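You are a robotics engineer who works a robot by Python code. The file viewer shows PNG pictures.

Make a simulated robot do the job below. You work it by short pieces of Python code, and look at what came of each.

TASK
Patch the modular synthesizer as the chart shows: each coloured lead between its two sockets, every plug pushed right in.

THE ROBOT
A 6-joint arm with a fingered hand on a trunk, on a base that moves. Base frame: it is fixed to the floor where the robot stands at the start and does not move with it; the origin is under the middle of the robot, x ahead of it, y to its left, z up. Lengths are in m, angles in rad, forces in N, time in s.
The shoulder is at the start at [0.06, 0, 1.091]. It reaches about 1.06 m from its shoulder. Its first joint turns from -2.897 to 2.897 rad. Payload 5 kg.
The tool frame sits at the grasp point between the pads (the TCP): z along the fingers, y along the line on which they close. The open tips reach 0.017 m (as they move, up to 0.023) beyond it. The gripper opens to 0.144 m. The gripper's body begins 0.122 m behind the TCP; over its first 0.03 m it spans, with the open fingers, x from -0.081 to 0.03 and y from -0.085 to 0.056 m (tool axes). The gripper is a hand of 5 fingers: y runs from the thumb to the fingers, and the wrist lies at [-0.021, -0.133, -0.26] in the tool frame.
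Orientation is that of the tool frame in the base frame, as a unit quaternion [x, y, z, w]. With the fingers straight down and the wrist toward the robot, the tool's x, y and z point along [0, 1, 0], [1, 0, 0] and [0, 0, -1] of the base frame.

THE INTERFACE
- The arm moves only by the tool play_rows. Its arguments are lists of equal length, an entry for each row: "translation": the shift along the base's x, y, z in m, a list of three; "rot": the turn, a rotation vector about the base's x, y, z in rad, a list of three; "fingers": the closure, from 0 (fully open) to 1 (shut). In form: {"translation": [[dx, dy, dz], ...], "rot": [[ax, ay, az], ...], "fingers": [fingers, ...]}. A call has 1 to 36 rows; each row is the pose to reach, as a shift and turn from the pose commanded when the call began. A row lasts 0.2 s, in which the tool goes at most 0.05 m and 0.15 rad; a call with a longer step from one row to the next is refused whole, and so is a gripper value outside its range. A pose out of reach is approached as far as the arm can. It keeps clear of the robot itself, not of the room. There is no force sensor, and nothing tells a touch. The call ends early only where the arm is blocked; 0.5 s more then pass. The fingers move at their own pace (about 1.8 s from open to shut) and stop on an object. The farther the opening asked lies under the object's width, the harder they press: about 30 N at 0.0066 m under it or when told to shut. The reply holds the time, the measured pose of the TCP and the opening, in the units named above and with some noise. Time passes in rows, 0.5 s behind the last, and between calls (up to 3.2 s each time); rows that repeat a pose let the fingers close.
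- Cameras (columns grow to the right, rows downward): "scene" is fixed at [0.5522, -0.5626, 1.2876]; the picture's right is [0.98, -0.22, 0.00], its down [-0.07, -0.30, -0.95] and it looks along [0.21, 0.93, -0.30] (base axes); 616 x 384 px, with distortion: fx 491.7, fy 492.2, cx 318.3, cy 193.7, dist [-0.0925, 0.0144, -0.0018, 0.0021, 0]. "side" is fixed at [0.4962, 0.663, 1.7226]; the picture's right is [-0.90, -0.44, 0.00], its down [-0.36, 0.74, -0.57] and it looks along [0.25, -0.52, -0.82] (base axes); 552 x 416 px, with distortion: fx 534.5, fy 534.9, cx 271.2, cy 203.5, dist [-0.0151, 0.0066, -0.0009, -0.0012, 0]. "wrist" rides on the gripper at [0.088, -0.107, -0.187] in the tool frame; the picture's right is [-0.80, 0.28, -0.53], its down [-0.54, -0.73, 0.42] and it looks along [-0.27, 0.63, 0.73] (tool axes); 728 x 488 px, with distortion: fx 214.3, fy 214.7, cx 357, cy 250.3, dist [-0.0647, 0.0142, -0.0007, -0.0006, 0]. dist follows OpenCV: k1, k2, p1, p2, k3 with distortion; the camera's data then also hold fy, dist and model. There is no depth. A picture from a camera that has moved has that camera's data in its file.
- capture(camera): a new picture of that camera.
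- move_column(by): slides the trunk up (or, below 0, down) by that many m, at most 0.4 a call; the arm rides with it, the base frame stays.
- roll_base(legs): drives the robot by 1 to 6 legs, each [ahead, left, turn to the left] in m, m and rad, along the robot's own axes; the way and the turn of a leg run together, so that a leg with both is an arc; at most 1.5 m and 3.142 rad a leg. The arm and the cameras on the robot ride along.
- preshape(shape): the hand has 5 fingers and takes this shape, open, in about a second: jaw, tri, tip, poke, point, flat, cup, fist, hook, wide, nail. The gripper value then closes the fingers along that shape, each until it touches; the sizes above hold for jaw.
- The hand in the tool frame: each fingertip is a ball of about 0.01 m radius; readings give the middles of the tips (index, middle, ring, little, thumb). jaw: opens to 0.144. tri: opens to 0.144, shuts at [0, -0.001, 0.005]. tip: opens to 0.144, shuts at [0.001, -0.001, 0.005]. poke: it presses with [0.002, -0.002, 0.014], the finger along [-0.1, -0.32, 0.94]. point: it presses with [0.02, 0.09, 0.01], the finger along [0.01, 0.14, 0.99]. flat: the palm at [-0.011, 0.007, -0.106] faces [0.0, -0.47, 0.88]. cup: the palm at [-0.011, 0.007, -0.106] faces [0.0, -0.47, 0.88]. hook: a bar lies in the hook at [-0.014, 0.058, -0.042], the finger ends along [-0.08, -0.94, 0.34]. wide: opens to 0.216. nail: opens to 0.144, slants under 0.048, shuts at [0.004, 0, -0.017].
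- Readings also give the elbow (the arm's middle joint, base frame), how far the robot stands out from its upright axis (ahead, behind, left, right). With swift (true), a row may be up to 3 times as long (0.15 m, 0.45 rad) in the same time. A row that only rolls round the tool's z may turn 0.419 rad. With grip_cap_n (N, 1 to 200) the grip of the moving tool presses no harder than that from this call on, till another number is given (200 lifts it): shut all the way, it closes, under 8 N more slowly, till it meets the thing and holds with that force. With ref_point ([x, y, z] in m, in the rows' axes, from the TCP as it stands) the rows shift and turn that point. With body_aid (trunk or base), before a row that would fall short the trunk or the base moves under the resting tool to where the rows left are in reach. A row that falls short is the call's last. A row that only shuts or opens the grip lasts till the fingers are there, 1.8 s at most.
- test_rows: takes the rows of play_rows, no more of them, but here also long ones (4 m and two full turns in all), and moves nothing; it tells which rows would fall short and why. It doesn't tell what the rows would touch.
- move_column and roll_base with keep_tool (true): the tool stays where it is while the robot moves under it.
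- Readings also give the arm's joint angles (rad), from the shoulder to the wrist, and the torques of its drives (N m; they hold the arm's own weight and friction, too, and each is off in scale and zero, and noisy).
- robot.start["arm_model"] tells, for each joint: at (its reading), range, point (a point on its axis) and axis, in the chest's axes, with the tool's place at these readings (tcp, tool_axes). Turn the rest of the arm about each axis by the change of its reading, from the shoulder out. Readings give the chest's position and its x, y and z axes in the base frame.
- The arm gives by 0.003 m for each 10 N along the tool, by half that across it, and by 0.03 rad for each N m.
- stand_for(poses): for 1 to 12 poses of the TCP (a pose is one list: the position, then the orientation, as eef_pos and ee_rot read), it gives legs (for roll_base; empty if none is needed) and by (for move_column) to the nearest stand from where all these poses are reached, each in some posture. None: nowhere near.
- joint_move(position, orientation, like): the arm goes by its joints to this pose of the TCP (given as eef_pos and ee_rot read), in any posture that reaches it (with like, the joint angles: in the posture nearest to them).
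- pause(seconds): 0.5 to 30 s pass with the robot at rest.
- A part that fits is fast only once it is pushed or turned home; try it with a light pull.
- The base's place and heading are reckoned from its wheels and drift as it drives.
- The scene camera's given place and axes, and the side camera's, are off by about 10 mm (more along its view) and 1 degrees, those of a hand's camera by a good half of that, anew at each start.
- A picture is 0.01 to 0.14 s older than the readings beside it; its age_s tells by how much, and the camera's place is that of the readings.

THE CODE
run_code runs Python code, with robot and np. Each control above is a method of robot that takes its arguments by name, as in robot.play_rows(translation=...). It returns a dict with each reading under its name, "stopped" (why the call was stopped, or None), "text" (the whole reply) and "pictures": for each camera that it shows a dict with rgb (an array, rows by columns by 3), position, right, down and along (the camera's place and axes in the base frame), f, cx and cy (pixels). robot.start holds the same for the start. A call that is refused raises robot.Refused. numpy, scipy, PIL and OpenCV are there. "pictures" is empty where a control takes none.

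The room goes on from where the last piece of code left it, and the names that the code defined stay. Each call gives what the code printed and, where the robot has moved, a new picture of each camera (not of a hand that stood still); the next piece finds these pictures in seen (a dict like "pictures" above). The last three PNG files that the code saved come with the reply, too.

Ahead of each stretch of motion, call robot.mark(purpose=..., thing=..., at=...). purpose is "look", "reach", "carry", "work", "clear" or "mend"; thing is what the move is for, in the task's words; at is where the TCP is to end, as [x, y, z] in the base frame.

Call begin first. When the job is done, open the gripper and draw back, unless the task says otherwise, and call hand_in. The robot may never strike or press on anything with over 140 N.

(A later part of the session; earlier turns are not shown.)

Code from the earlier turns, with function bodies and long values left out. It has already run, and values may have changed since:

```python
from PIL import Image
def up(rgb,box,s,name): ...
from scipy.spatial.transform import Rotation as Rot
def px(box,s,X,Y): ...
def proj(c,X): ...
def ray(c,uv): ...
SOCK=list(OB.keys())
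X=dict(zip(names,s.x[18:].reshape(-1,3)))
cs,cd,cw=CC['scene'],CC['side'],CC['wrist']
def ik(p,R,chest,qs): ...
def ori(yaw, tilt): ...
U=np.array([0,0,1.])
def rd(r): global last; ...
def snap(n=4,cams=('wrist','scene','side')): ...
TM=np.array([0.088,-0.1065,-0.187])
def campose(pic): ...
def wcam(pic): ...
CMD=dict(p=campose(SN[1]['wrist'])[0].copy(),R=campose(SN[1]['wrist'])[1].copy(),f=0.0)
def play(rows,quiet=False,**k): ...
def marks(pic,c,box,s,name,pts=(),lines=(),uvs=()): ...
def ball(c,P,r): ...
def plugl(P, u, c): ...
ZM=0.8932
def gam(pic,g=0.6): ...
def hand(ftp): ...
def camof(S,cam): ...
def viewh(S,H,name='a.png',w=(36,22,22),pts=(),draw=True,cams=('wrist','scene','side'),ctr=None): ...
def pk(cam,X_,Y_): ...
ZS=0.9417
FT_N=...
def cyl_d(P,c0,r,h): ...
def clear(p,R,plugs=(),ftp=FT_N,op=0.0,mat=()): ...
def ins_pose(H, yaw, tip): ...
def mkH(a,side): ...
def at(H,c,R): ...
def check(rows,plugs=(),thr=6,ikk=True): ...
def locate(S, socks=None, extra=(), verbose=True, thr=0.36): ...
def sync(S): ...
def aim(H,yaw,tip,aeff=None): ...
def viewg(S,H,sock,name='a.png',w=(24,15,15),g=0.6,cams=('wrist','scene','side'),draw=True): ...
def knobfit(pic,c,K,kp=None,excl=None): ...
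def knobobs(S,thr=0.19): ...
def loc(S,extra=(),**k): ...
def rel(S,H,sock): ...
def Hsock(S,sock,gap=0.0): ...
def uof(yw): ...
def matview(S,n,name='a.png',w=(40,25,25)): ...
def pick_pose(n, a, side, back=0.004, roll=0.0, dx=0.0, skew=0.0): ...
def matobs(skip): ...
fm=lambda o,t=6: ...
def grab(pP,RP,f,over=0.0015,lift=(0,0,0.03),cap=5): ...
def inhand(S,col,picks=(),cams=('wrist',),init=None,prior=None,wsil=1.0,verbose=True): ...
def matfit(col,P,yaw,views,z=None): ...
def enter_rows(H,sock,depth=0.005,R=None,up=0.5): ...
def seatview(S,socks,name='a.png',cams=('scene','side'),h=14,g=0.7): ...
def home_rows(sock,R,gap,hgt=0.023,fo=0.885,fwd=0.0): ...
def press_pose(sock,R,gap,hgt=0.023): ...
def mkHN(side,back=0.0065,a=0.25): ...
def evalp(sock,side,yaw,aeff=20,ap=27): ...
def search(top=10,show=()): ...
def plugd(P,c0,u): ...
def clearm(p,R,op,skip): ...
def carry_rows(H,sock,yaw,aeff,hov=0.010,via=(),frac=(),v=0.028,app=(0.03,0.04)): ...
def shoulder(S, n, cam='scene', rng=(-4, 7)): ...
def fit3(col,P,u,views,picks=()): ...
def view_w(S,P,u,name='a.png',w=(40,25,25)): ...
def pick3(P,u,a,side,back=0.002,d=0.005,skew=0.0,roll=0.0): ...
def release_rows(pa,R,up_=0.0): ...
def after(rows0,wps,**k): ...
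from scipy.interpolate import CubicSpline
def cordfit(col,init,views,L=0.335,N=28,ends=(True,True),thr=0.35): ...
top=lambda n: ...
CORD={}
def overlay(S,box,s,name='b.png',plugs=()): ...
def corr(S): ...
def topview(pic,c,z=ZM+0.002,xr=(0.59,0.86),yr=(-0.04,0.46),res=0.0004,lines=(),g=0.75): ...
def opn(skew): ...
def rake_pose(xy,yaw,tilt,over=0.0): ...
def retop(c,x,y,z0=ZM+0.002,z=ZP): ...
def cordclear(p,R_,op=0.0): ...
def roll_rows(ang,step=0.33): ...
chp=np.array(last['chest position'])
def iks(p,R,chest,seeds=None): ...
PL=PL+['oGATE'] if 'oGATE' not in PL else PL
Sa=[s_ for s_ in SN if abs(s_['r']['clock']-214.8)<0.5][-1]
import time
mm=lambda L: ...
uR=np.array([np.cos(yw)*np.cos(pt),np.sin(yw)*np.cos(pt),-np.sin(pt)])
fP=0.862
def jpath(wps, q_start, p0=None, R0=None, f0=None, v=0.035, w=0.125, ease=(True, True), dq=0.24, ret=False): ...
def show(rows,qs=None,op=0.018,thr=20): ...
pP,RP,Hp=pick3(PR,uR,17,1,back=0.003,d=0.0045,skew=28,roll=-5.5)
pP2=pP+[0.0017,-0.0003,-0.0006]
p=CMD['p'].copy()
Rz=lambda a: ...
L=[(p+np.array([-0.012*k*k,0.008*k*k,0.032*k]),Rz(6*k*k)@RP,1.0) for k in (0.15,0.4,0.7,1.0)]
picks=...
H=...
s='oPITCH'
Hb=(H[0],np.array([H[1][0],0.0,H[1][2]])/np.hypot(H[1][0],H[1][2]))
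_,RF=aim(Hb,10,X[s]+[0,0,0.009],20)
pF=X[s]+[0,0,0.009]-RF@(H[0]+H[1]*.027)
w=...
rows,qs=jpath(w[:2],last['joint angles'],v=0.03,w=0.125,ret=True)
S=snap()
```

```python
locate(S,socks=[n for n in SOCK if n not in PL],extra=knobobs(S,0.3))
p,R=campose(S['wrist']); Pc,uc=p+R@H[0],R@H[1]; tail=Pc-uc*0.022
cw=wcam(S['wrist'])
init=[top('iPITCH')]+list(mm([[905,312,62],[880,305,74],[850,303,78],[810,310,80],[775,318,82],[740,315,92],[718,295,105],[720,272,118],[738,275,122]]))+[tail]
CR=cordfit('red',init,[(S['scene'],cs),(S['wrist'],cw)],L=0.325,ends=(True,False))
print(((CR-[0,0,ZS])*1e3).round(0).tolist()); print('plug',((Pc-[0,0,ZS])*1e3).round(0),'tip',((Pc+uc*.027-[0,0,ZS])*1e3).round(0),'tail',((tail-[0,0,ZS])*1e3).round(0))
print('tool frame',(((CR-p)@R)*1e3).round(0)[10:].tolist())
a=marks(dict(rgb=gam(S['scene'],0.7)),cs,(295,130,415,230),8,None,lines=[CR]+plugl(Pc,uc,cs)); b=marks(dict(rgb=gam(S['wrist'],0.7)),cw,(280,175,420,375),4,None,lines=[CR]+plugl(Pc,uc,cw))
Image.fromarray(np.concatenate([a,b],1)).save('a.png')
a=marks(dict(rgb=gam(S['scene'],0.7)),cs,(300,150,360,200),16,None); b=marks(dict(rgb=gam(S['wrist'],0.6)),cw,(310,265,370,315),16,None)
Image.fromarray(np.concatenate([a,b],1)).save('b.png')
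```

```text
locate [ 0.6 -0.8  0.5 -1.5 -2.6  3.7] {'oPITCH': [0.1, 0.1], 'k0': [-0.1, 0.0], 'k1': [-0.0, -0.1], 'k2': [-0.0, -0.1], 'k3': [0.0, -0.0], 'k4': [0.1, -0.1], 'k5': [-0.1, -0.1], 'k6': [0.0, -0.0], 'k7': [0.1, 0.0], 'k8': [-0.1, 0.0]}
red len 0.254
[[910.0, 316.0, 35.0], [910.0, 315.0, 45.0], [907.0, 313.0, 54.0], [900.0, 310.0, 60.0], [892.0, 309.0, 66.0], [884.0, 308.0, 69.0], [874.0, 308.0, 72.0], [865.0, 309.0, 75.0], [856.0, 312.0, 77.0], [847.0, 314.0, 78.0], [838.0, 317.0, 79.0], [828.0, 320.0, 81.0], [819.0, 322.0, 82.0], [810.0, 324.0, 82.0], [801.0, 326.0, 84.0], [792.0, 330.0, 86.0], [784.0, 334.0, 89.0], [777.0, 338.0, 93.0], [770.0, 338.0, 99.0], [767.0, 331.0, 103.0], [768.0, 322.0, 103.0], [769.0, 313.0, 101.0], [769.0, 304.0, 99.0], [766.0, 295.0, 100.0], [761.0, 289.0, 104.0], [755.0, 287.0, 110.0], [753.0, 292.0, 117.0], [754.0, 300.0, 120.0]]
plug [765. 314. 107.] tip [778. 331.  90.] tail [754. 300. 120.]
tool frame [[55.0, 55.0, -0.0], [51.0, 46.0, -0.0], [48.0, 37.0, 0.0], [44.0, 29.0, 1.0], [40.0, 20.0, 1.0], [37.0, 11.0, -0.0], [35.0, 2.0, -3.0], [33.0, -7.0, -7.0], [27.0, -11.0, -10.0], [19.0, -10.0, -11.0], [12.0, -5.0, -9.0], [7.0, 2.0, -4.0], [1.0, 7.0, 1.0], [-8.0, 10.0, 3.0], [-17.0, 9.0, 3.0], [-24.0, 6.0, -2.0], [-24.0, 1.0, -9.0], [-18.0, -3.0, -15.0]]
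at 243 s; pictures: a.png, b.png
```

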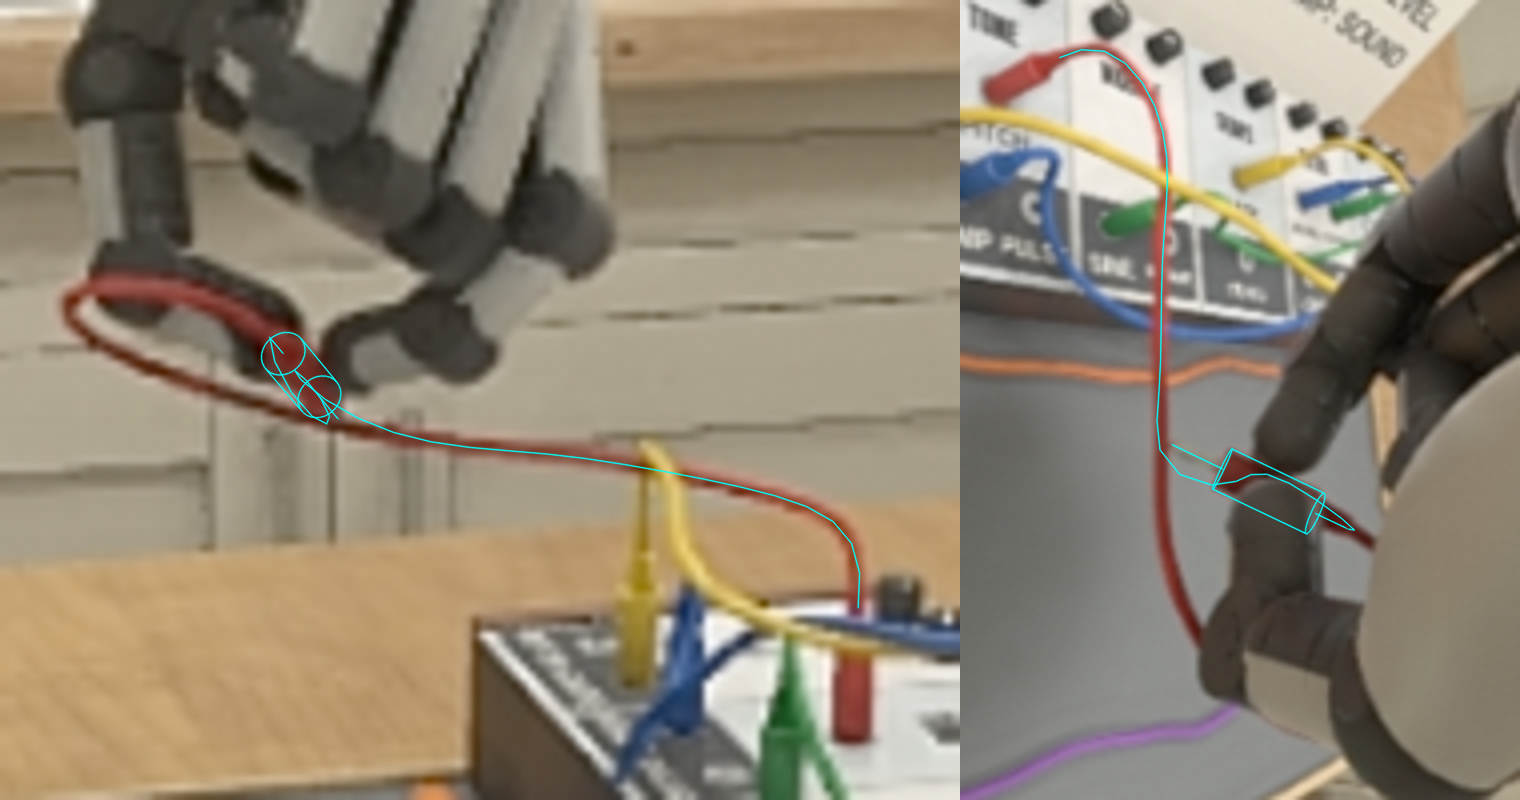

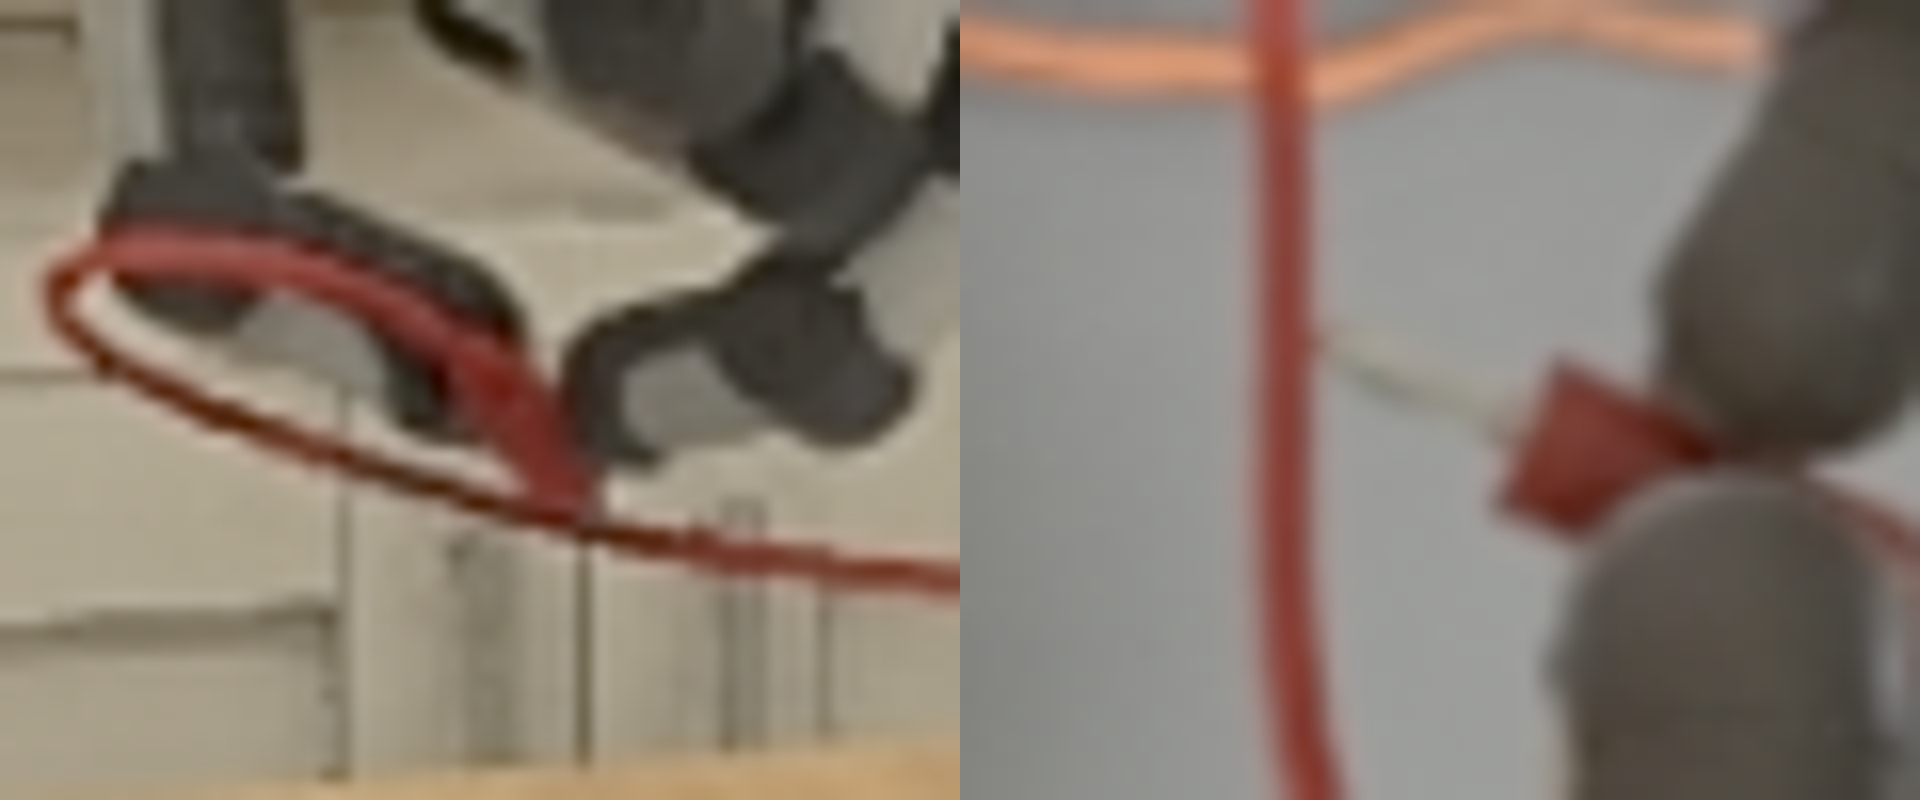

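```python
from scipy.optimize import minimize
class Rod:
    # quasi-static elastic rod; energy in units of EI
    def __init__(s,P,F0,L=0.325,N=26,lg=0.08,gj=0.8):
        s.N=N; s.l=L/N; s.lg=lg; s.gj=gj; P=np.array(P); d=np.r_[0,np.cumsum(np.linalg.norm(np.diff(P,axis=0),axis=1))]
        Q=CubicSpline(d,P,bc_type='natural')(np.linspace(0,d[-1],N+1)); T=np.diff(Q,axis=0); T/=np.linalg.norm(T,axis=1)[:,None]
        s.p0=P[0].copy(); s.F0=F0; F=[]; f=F0
        for t in T: f=s.tr(f,t); F.append(f)
        s.F=Rot.from_matrix(np.array(F)); s.pe=None; s.Fe=None; s.caps=[]; s.lam=np.zeros(3)
    @staticmethod
    def tr(f,t):
        a=np.cross(f[:,2],t); n=np.linalg.norm(a); return Rot.from_rotvec(a/max(n,1e-12)*np.arctan2(n,f[:,2]@t)).as_matrix()@f
    def pts(s,F=None): return s.p0+np.r_[np.zeros((1,3)),np.cumsum((s.F if F is None else F).as_matrix()[:,:,2]*s.l,0)]
    def twist(s,a): s.F=s.F*Rot.from_rotvec(np.outer((np.arange(s.N)+.5)/s.N*a,[0,0,1]))
    def eg(s,x):
        d=x.reshape(-1,3); F=Rot.from_rotvec(d)*s.F; M=F.as_matrix(); T=M[:,:,2]; P=s.p0+np.r_[np.zeros((1,3)),np.cumsum(T*s.l,0)]
        A=np.concatenate([s.F0[None],M]+([s.Fe[None]] if s.Fe is not None else [])); w=Rot.from_matrix(np.einsum('nji,njk->nik',A[:-1],A[1:])).as_rotvec()
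        k=np.array([1,1,s.gj])/s.l*np.ones((len(w),1)); m=k*w; E=0.5*(m*w).sum()
        tq=np.einsum('nij,nj->ni',A[:-1],m+0.5*np.cross(w,m)); G=tq[:s.N].copy(); G[:len(w)-1]-=tq[1:]
        g=np.zeros_like(P); wg=s.l/s.lg**3; E+=wg*(P[:,2]-ZS).sum(); g[:,2]+=wg; K=3e6
        if s.pe is not None: e=P[-1]-s.pe; E+=0.5*K*e@e; g[-1]+=K*e
        Q=np.r_[P,(P[1:]+P[:-1])/2]; gq=np.zeros_like(Q); Kc=1e6
        v=np.clip(ZM+0.002-Q[:,2],0,None); E+=0.5*Kc*v@v; gq[:,2]-=Kc*v
        q=np.stack([0.8415-Q[:,0],Q[:,2]-ZS,-0.007-Q[:,1],Q[:,1]-0.43],1); nq=np.array([[-1,0,0],[0,0,1],[0,-1,0],[0,1,0.]]); qp=np.maximum(q,0); do=np.linalg.norm(qp,axis=1)
        dd=np.where(do>0,do,q.max(1)); nn=np.where((do>0)[:,None],qp@nq/np.maximum(do,1e-9)[:,None],nq[q.argmax(1)]); v=np.clip(0.002-dd,0,None); E+=0.5*Kc*v@v; gq-=Kc*v[:,None]*nn
        if len(s.caps):
            a,b,r,sk=s.capA; ab=b-a; t=np.clip(np.einsum('qcj,cj->qc',Q[:,None]-a,ab)/((ab*ab).sum(1)+1e-12),0,1); D=Q[:,None]-a-t[...,None]*ab; n=np.linalg.norm(D,axis=2)
            v=np.clip(r+0.003-n,0,None)*sk; E+=0.5*Kc*(v*v).sum(); gq-=Kc*((v/np.maximum(n,1e-9))[...,None]*D).sum(1)
        g+=gq[:s.N+1]; g[1:]+=gq[s.N+1:]/2; g[:-1]+=gq[s.N+1:]/2
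        gs=np.cumsum(g[::-1],0)[::-1][1:]; G+=np.cross(T*s.l,gs); G=G-0.5*np.cross(d,G)
        return E,G.ravel()
    def setcaps(s,caps):
        s.caps=caps
        if not caps: return
        a=np.array([c[0] for c in caps]); b=np.array([c[1] for c in caps]); r=np.array([c[2] for c in caps]); i=np.r_[np.arange(s.N+1),np.arange(s.N)+.5]
        sk=np.ones((len(i),len(caps)))
        for j,c in enumerate(caps):
            if len(c)>3: sk[:,j]=(i>2) if c[3]=='s' else (i<s.N-2)
        s.capA=(a,b,r,sk)
    def solve(s,n=6,it=60,bd=0.08):
        for k in range(n):
            r=minimize(s.eg,np.zeros(3*s.N),jac=True,method='L-BFGS-B',bounds=[(-bd,bd)]*(3*s.N),options=dict(maxiter=it,maxcor=30))
            s.F=Rot.from_rotvec(r.x.reshape(-1,3))*s.F
            if np.abs(r.x).max()<1e-3: break
        s.E=r.fun; return s.pts()
import copy
init=[top('iPITCH')]+list(mm([[907,313,54],[892,309,66],[865,309,75],[828,320,81],[785,334,87],[745,335,97],[716,315,112],[714,285,126],[735,281,129]]))+[tail]
def endF(R,H,F=None):
    # frame at the held plug's tail, z along the cord into the plug
    z=R@H[1]; x=R[:,1]-z*(z@R[:,1]); x/=np.linalg.norm(x); return np.c_[x,np.cross(z,x),z]
def handcaps(p,R,H=None,op=0):
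    f=np.array(FT_N,float).copy(); f[0,1]+=op/2; f[4,1]-=op/2
    c=[(p+R@a,p+R@b,r_,'e') for k,(a,b,r_) in hand(f).items()]
    if H is not None: P,u=p+R@H[0],R@H[1]; c+=[(P-u*.012,P+u*.009,0.0055,'e'),(P+u*.013,P+u*.026,0.002,'e')]
    return c
def plugcaps(skip=(),own=()): return [(X[n]+[0,0,0.004],X[n]+[0,0,0.027],0.0055)+(('s',) if own and n==own[0] else ('e',) if len(own)>1 and n==own[1] else ()) for n in PL if n not in skip]
t0=time.time(); ims=[]
for lg in (0.06,0.09,0.14):
  for tw in (-2,0,2):
    rod=Rod(init,np.eye(3),lg=lg); Fe=Rod.tr(rod.F[-1].as_matrix(),uc); rod.twist(tw); rod.Fe=Fe@Rot.from_euler('z',tw).as_matrix(); rod.pe=tail
    Q=rod.solve(25); ims.append((lg,tw,Q)); print(lg,tw,round(rod.E,1),((Q[[8,12,16,20]]-[0,0,ZS])*1e3).round(0).tolist())
print(time.time()-t0)
rowsim=[]
for lg in (0.06,0.09,0.14):
    L_=[q for l,t,q in ims if l==lg]
    a=marks(dict(rgb=gam(S['scene'],0.7)),cs,(295,140,415,220),5,None,lines=L_); b=marks(dict(rgb=gam(S['wrist'],0.7)),cw,(280,175,420,375),2,None,lines=L_); rowsim.append(np.concatenate([a,b],1))
Image.fromarray(np.concatenate(rowsim,0)).save('a.png')
```

```text
0.06 -2 164.9 [[827.0, 295.0, 26.0], [784.0, 278.0, 10.0], [742.0, 261.0, 30.0], [726.0, 260.0, 76.0]]
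0.06 0 171.1 [[825.0, 317.0, 27.0], [781.0, 300.0, 11.0], [742.0, 277.0, 28.0], [724.0, 267.0, 73.0]]
0.06 2 183.5 [[826.0, 332.0, 28.0], [782.0, 316.0, 13.0], [742.0, 292.0, 28.0], [723.0, 276.0, 70.0]]
0.09 -2 97.1 [[837.0, 273.0, 60.0], [796.0, 246.0, 51.0], [752.0, 229.0, 64.0], [728.0, 241.0, 103.0]]
0.09 0 106.6 [[825.0, 312.0, 54.0], [780.0, 296.0, 39.0], [737.0, 272.0, 46.0], [716.0, 261.0, 88.0]]
0.09 2 113.2 [[856.0, 350.0, 107.0], [815.0, 366.0, 131.0], [772.0, 364.0, 155.0], [737.0, 333.0, 167.0]]
0.14 -2 70.4 [[844.0, 269.0, 74.0], [802.0, 242.0, 67.0], [757.0, 225.0, 77.0], [729.0, 238.0, 113.0]]
0.14 0 82.7 [[827.0, 305.0, 63.0], [783.0, 286.0, 50.0], [740.0, 262.0, 56.0], [718.0, 254.0, 96.0]]
0.14 2 63.5 [[877.0, 331.0, 126.0], [843.0, 337.0, 163.0], [801.0, 330.0, 187.0], [758.0, 307.0, 184.0]]
13.608014106750488
at 243 s; pictures: a.png
```

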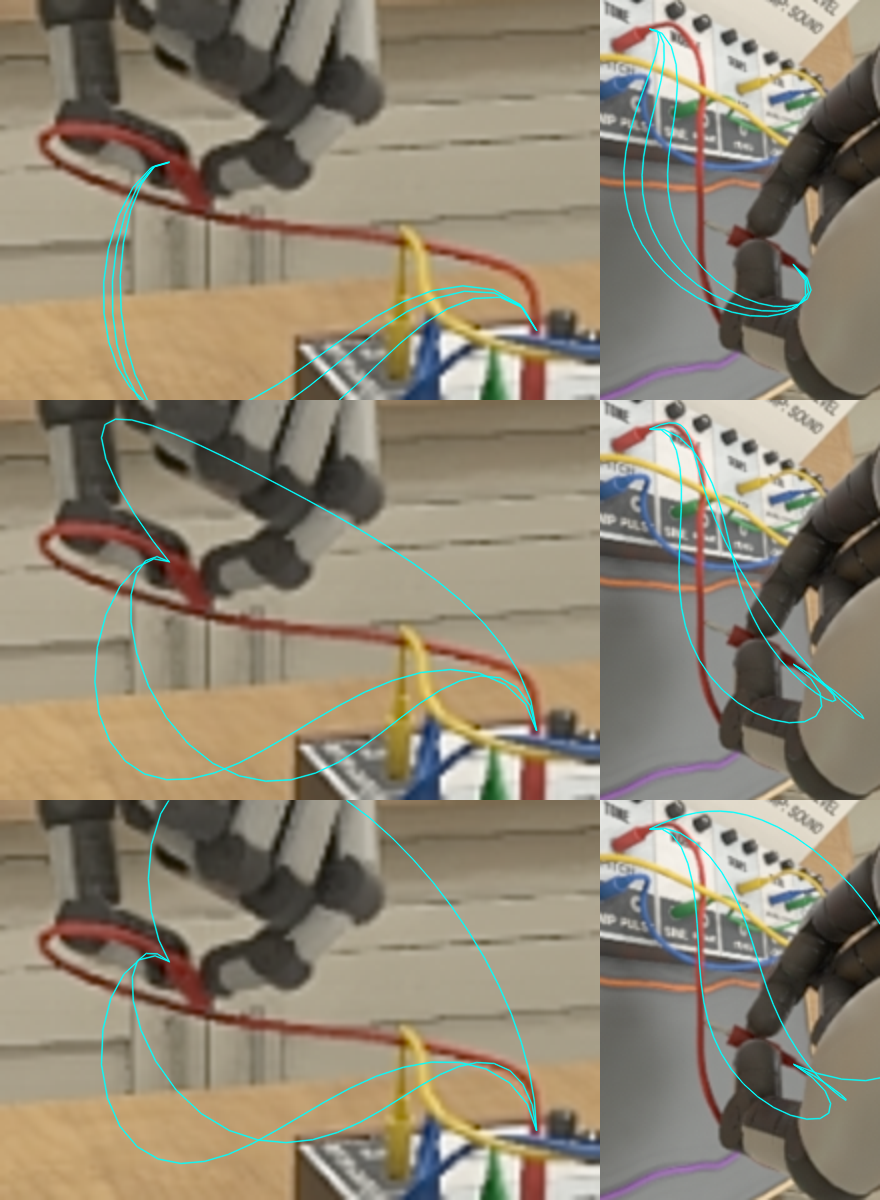

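```python
V0=[(Sa['scene'],cs),(Sa['side'],cd)]
Cr0=cordfit('red',CORD['red'],V0,L=0.325,ends=(True,False))
def cdist(A,B): 
    B2=np.concatenate([B[:-1]*(1-t)+B[1:]*t for t in(0,.25,.5,.75)]); return np.linalg.norm(A[:,None]-B2[None],axis=2).min(1)
u0=Cr0[-1]-Cr0[-2]; u0/=np.linalg.norm(u0); print(Cr0[-1],u0)
for lg in (0.07,0.085,0.1,0.12,0.15):
    o=[]
    for tw in (-1,-0.5,0,0.5,1):
        rod=Rod(Cr0,np.eye(3),lg=lg,L=0.322); Fe=Rod.tr(rod.F[-1].as_matrix(),uR); rod.twist(tw); rod.Fe=Fe@Rot.from_euler('z',tw).as_matrix(); rod.pe=Cr0[-1]
        Q=rod.solve(12); o.append(round(np.sqrt((cdist(Q,Cr0)**2).mean())*1e3,1))
    print(lg,o)
Cg=CORD['green']
for lg in (0.07,0.085,0.1,0.12,0.15):
    o=[]
    for tw in (-2,-1,0,1,2):
        rod=Rod(Cg,np.eye(3),lg=lg,L=0.322); Fe=Rod.tr(rod.F[-1].as_matrix(),-U); rod.twist(tw); rod.Fe=Fe@Rot.from_euler('z',tw).as_matrix(); rod.pe=Cg[-1]
        rod.setcaps(plugcaps(own=('iCUTOFF','oSINE')))
        Q=rod.solve(12); o.append(round(np.sqrt((cdist(Q,Cg)**2).mean())*1e3,1))
    print('green',lg,o)
```

```text
red len 0.329
[0.7811 0.1093 0.9066] [-0.2054 -0.8652  0.4575]
0.07 [np.float64(39.7), np.float64(40.0), np.float64(40.3), np.float64(40.7), np.float64(41.0)]
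0.085 [np.float64(21.2), np.float64(22.6), np.float64(23.8), np.float64(25.0), np.float64(26.1)]
0.1 [np.float64(13.1), np.float64(14.3), np.float64(15.5), np.float64(16.8), np.float64(18.0)]
0.12 [np.float64(14.1), np.float64(14.0), np.float64(14.3), np.float64(14.8), np.float64(15.5)]
0.15 [np.float64(15.7), np.float64(15.2), np.float64(15.1), np.float64(15.1), np.float64(15.3)]
green 0.07 [np.float64(22.9), np.float64(28.7), np.float64(33.0), np.float64(38.0), np.float64(41.3)]
green 0.085 [np.float64(32.5), np.float64(39.7), np.float64(43.2), np.float64(45.7), np.float64(47.2)]
green 0.1 [np.float64(35.8), np.float64(42.1), np.float64(46.1), np.float64(47.8), np.float64(48.7)]
green 0.12 [np.float64(40.6), np.float64(44.6), np.float64(46.9), np.float64(49.2), np.float64(50.7)]
green 0.15 [np.float64(41.0), np.float64(45.6), np.float64(48.5), np.float64(50.1), np.float64(51.0)]
at 243 s; pictures: none, as the robot has not moved
```

```python
def rolled(R_,a): return Rot.from_rotvec(np.cross(R_[:,1],U)/np.linalg.norm(np.cross(R_[:,1],U))*np.radians(a)).as_matrix()@R_
w2=[((0.770,0.311,1.074),rolled(ori(-34,-14),8),1.0),((0.812,0.372,1.066),rolled(ori(0,-24),4),1.0)]
rows,qs=jpath(w2,last['joint angles'],v=0.016,w=0.1,ret=True)
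show(rows,qs)
r=play(rows)
S=snap()
up(gam(S['scene'],0.8),(300,110,480,260),7,'a.png'); up(gam(S['wrist'],0.8),(150,100,600,488),3,'c.png')
```

```text
0 [0.765 0.309 1.045] 1.0 [-0.36  0.17  1.18 -1.39  1.99  0.08] 0 {} {}
1 [0.765 0.308 1.056] 1.0 [-0.36  0.12  1.21 -1.38  1.93  0.16] 0 {} {}
2 [0.767 0.309 1.072] 1.0 [-0.37  0.07  1.25 -1.34  1.85  0.24] 0 {} {}
3 [0.779 0.318 1.076] 1.0 [-0.37  0.06  1.26 -1.3   1.77  0.25] 0 {} {}
4 [0.79  0.329 1.078] 1.0 [-0.38  0.06  1.26 -1.26  1.69  0.23] 0 {} {}
5 [0.799 0.341 1.079] 1.0 [-0.38  0.07  1.26 -1.21  1.63  0.19] 0 {} {}
6 [0.805 0.352 1.077] 1.0 [-0.39  0.07  1.25 -1.16  1.58  0.12] 0 {} {}
7 [0.808 0.36  1.074] 1.0 [-0.39  0.08  1.25 -1.12  1.54  0.04] 0 {} {}
8 [0.811 0.367 1.07 ] 1.0 [-0.4   0.09  1.24 -1.09  1.52 -0.05] 0 {} {}
9 [0.812 0.371 1.067] 1.0 [-0.4   0.09  1.24 -1.06  1.51 -0.12] 0 {} {}
10 [0.812 0.372 1.066] 1.0 [-0.4   0.09  1.24 -1.06  1.5  -0.15] 0 {} {}
t 245.0 rows 11 pos [0.8139 0.3702 1.067 ] err mm [ 1.9 -1.8  1. ] rot err [-0.006 -0.    -0.003] open 0.0029 idx [ 0.005   0.01   -0.0159] thumb [ 0.0032 -0.0138 -0.0181] q [-0.391, 0.096, 0.0, 1.236, -1.058, 1.504, -0.148] chest [0.1771, 0.2795, 0.8218]
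at 245 s; pictures: scene, wrist, side, a.png, c.png
```

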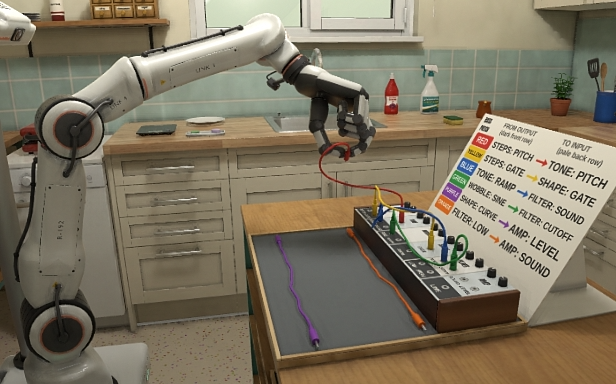

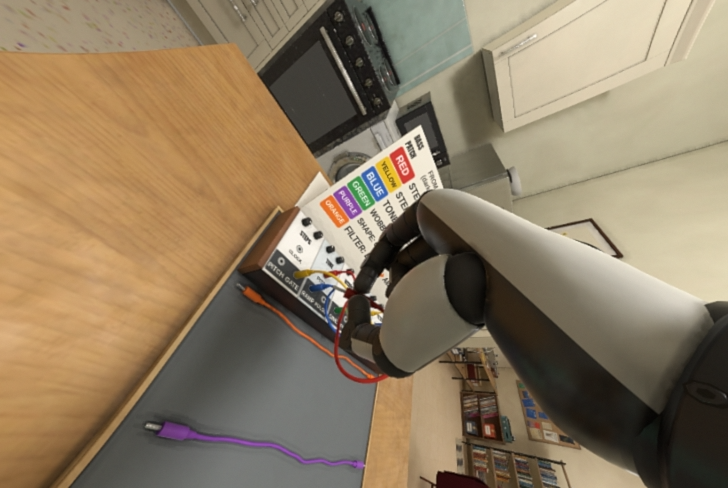

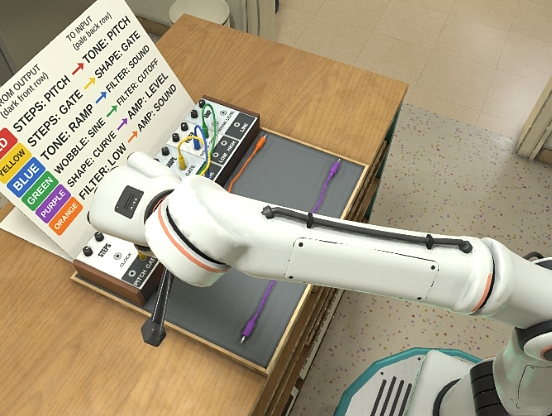

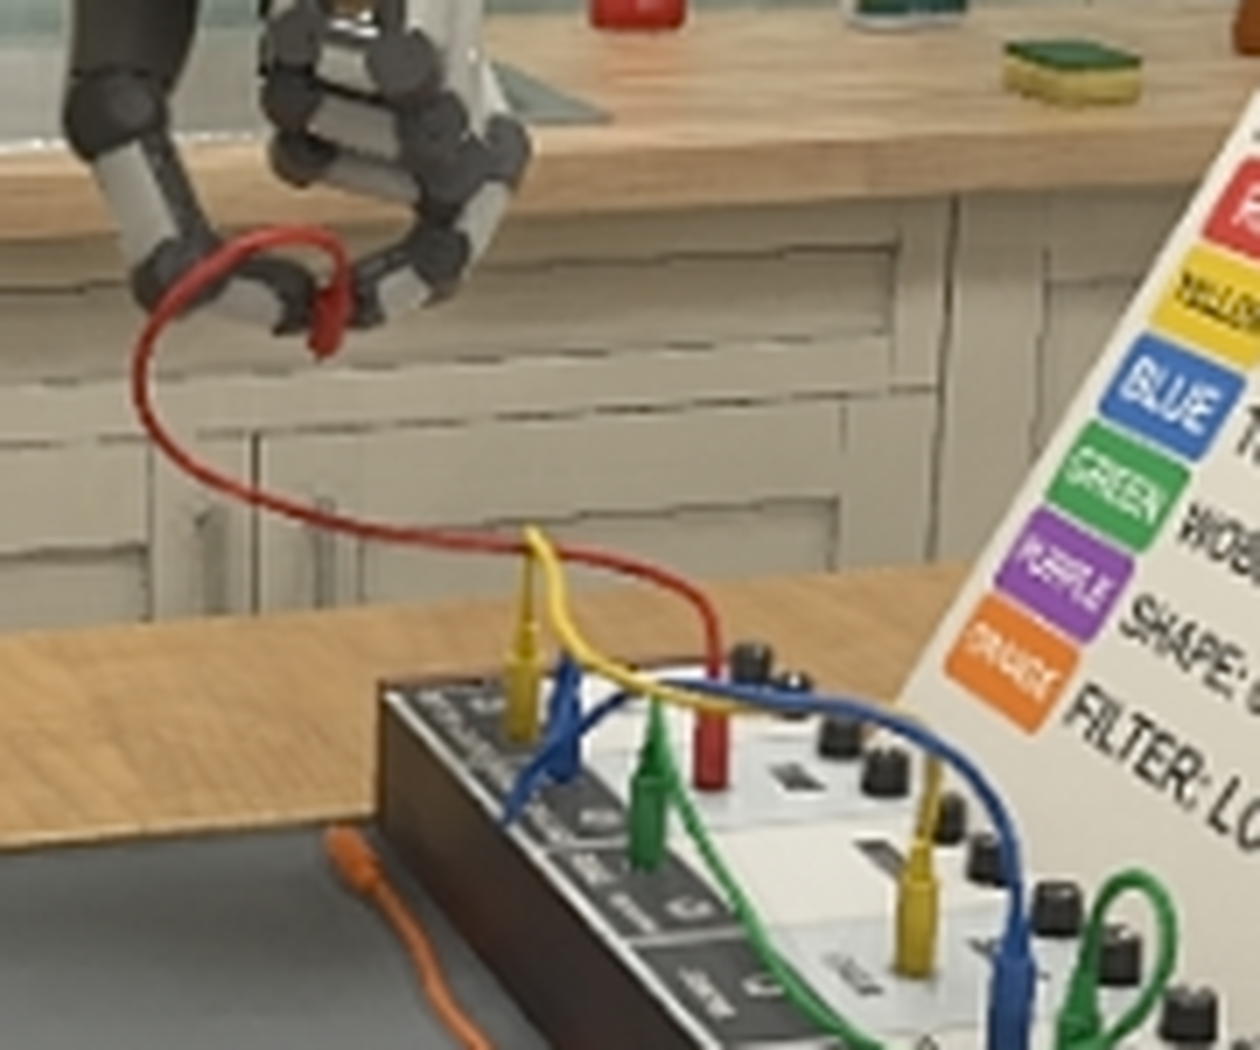

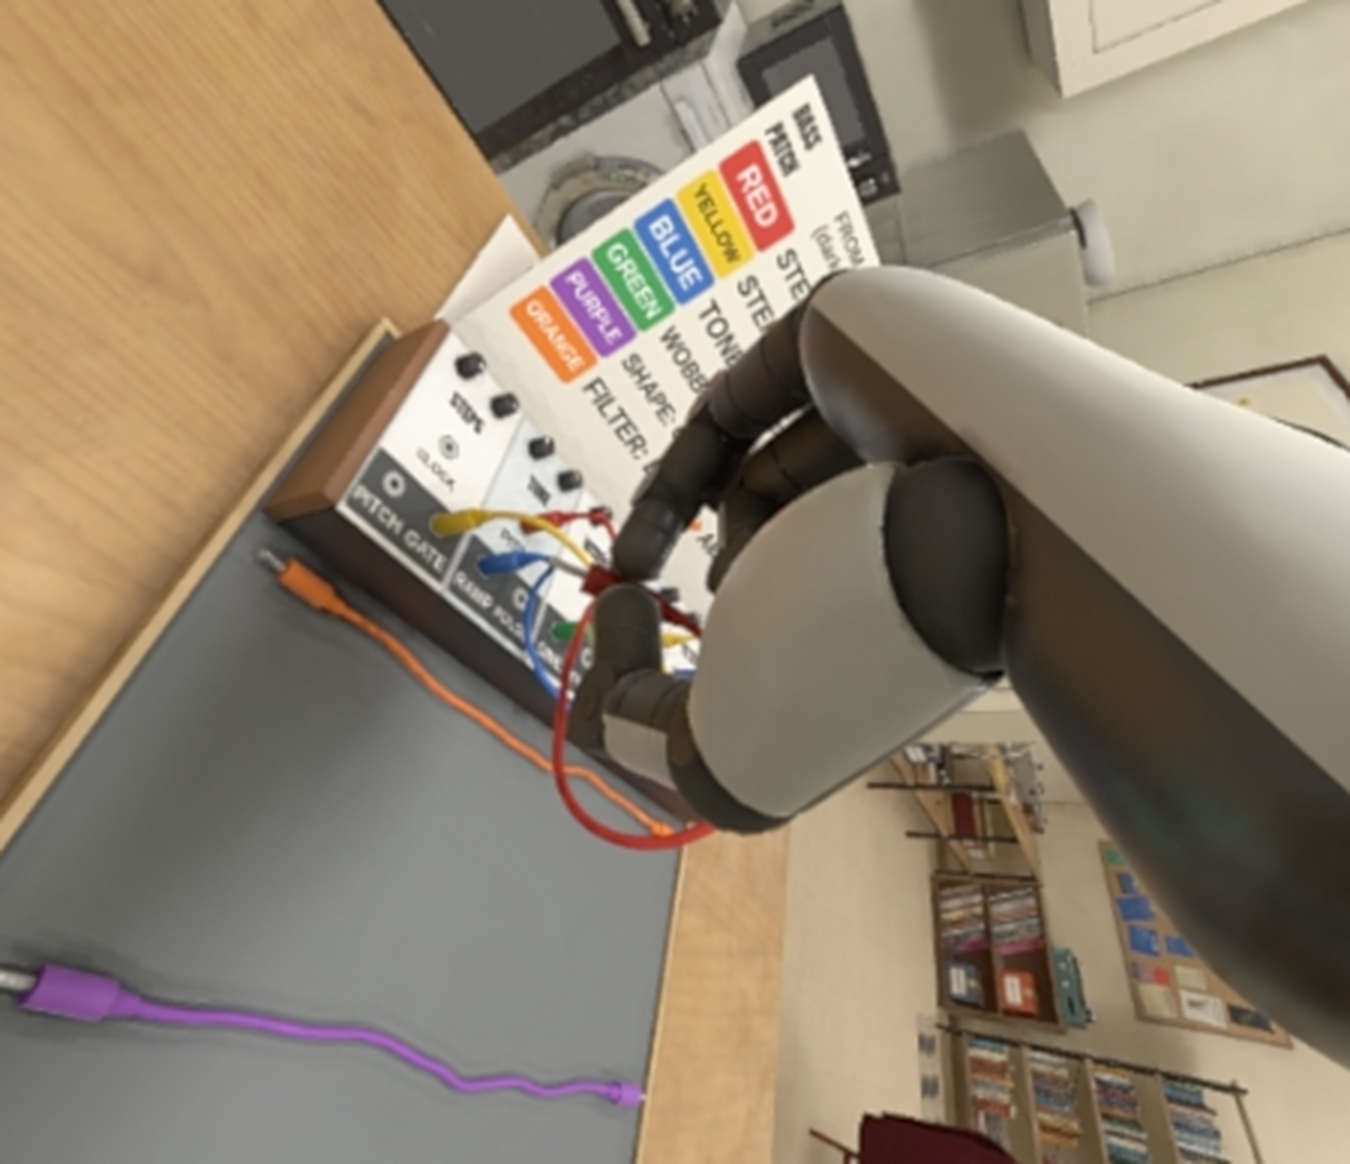

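```python
locate(S,socks=[n for n in SOCK if n not in PL],extra=knobobs(S,0.3))
p,R=campose(S['wrist']); Pc,uc=p+R@H[0],R@H[1]; tail=Pc-uc*0.022; cw=wcam(S['wrist'])
def tri(obs):
    A=np.zeros((3,3)); b=np.zeros(3)
    for c,uv in obs:
        d=ray(c,np.array(uv,float)); d/=np.linalg.norm(d); M=np.eye(3)-np.outer(d,d); A+=M; b+=M@c['t']
    P=np.linalg.solve(A,b); return P,[float(np.linalg.norm(proj(c,P)-uv).round(1)) for c,uv in obs]
sc=[(715,660),(700,590),(620,560),(530,545),(420,535),(330,518),(250,493),(185,460),(148,415),(140,360),(165,305),(215,260),(280,232),(330,243)]
wr=[(590,600),(572,650),(560,710),(560,770),(580,815),(620,840),(665,843),(705,828)]
scu=[px((300,110),7,*a) for a in sc]; wru=np.array([px((150,100),3,*a) for a in wr]); wr2=np.concatenate([np.linspace(wru[i],wru[i+1],10) for i in range(len(wru)-1)])
for a in scu:
    best=min((tri([(cs,a),(cw,b)]) for b in wr2),key=lambda o:sum(o[1])); print(a.round(0),((best[0]-[0,0,ZS])*1e3).round(0),best[1])
print('plug',((Pc-[0,0,ZS])*1e3).round(0),'tip',((Pc+uc*.027-[0,0,ZS])*1e3).round(0))
print([shoulder(S,n) for n in PL])
```

```text
locate [-0.5  0.2 -0.5 -0.1  1.6  2.4] {'oPITCH': [-0.1, 0.1], 'oPULSE': [-0.0, -0.1], 'k0': [-0.1, 0.1], 'k1': [0.1, -0.0], 'k2': [-0.0, -0.0], 'k3': [0.0, -0.1]}
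[402. 204.] [886. 281.  43.] [6.4, 7.4]
[400. 194.] [881. 292.  57.] [9.0, 10.9]
[388. 190.] [867. 307.  66.] [6.1, 8.1]
[375. 187.] [851. 321.  73.] [2.1, 3.0]
[360. 186.] [825. 331.  78.] [0.1, 0.1]
[347. 184.] [799. 336.  84.] [0.1, 0.3]
[335. 180.] [761. 277. 110.] [0.1, 0.1]
[326. 175.] [751. 310. 111.] [0.0, 0.0]
[321. 169.] [748. 340. 116.] [0.0, 0.0]
[320. 161.] [745. 337. 133.] [0.0, 0.0]
[323. 153.] [765. 394. 135.] [0.1, 0.3]
[330. 147.] [783. 405. 145.] [0.1, 0.2]
[340. 143.] [796. 402. 148.] [3.9, 9.4]
[347. 144.] [806. 393. 143.] [6.0, 13.5]
plug [810. 377. 132.] tip [812. 397. 115.]
[(0.25, 9.6), (0.5, 14.9), (0.75, 7.5), (3.25, 4.1), (-0.5, 14.8), (1.0, 34.9), (0.0, 10.5)]
at 245 s; pictures: none, as the robot has not moved
```

```python
print(shoulder(S,'oRAMP','side')); seatview(S,['oGATE','oRAMP','iPITCH','oSINE'],'c.png',cams=('scene',))
w3=[(pF+[-0.03,0.004,0.052],ori(7,-52),1.0),(pF+[-0.004,0.001,0.015],RF,1.0),(pF,RF,1.0)]
rows,qs=jpath(w3,last['joint angles'],v=[0.02,0.016,0.008],w=0.11,ret=True)
check(rows,PL,thr=10)
r=play(rows)
S=snap(6)
up(gam(S['scene'],0.8),(300,130,480,280),7,'b.png')
locate(S,socks=[n for n in SOCK if n not in PL and n!=s],extra=knobobs(S,0.3))
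viewg(S,H,s); rel(S,H,s)
```

```text
(2.5, 0.1)
rows 12 near {}
q end [-0.61  0.35  1.46 -1.79  1.52 -0.07  0.  ] min|q6| 1.51 max step [0.04 0.04 0.06 0.1  0.02 0.04] ikerr 0.0
t 247.9 rows 12 pos [0.8736 0.3908 0.9787] err mm [ 0.7 -0.2  1.4] rot err [-0.001 -0.006 -0.003] open 0.0017 idx [ 0.0054  0.0105 -0.0152] thumb [ 0.0033 -0.0142 -0.0165] q [-0.6, 0.342, 0.0, 1.452, -1.794, 1.522, -0.068] chest [0.1772, 0.2798, 0.8218]
locate [-0.1 -0.1 -0.   0.6  0.2 -0.3] {'k1': [0.1, 0.1], 'k2': [-0.2, -0.1]}
tip-socket [ 0.08  0.03 10.38] lean deg [2.1 5. ] hand-cmd [-0.1  0.   1.4]
at 248 s; pictures: scene, wrist, side, c.png, b.png, a.png
```

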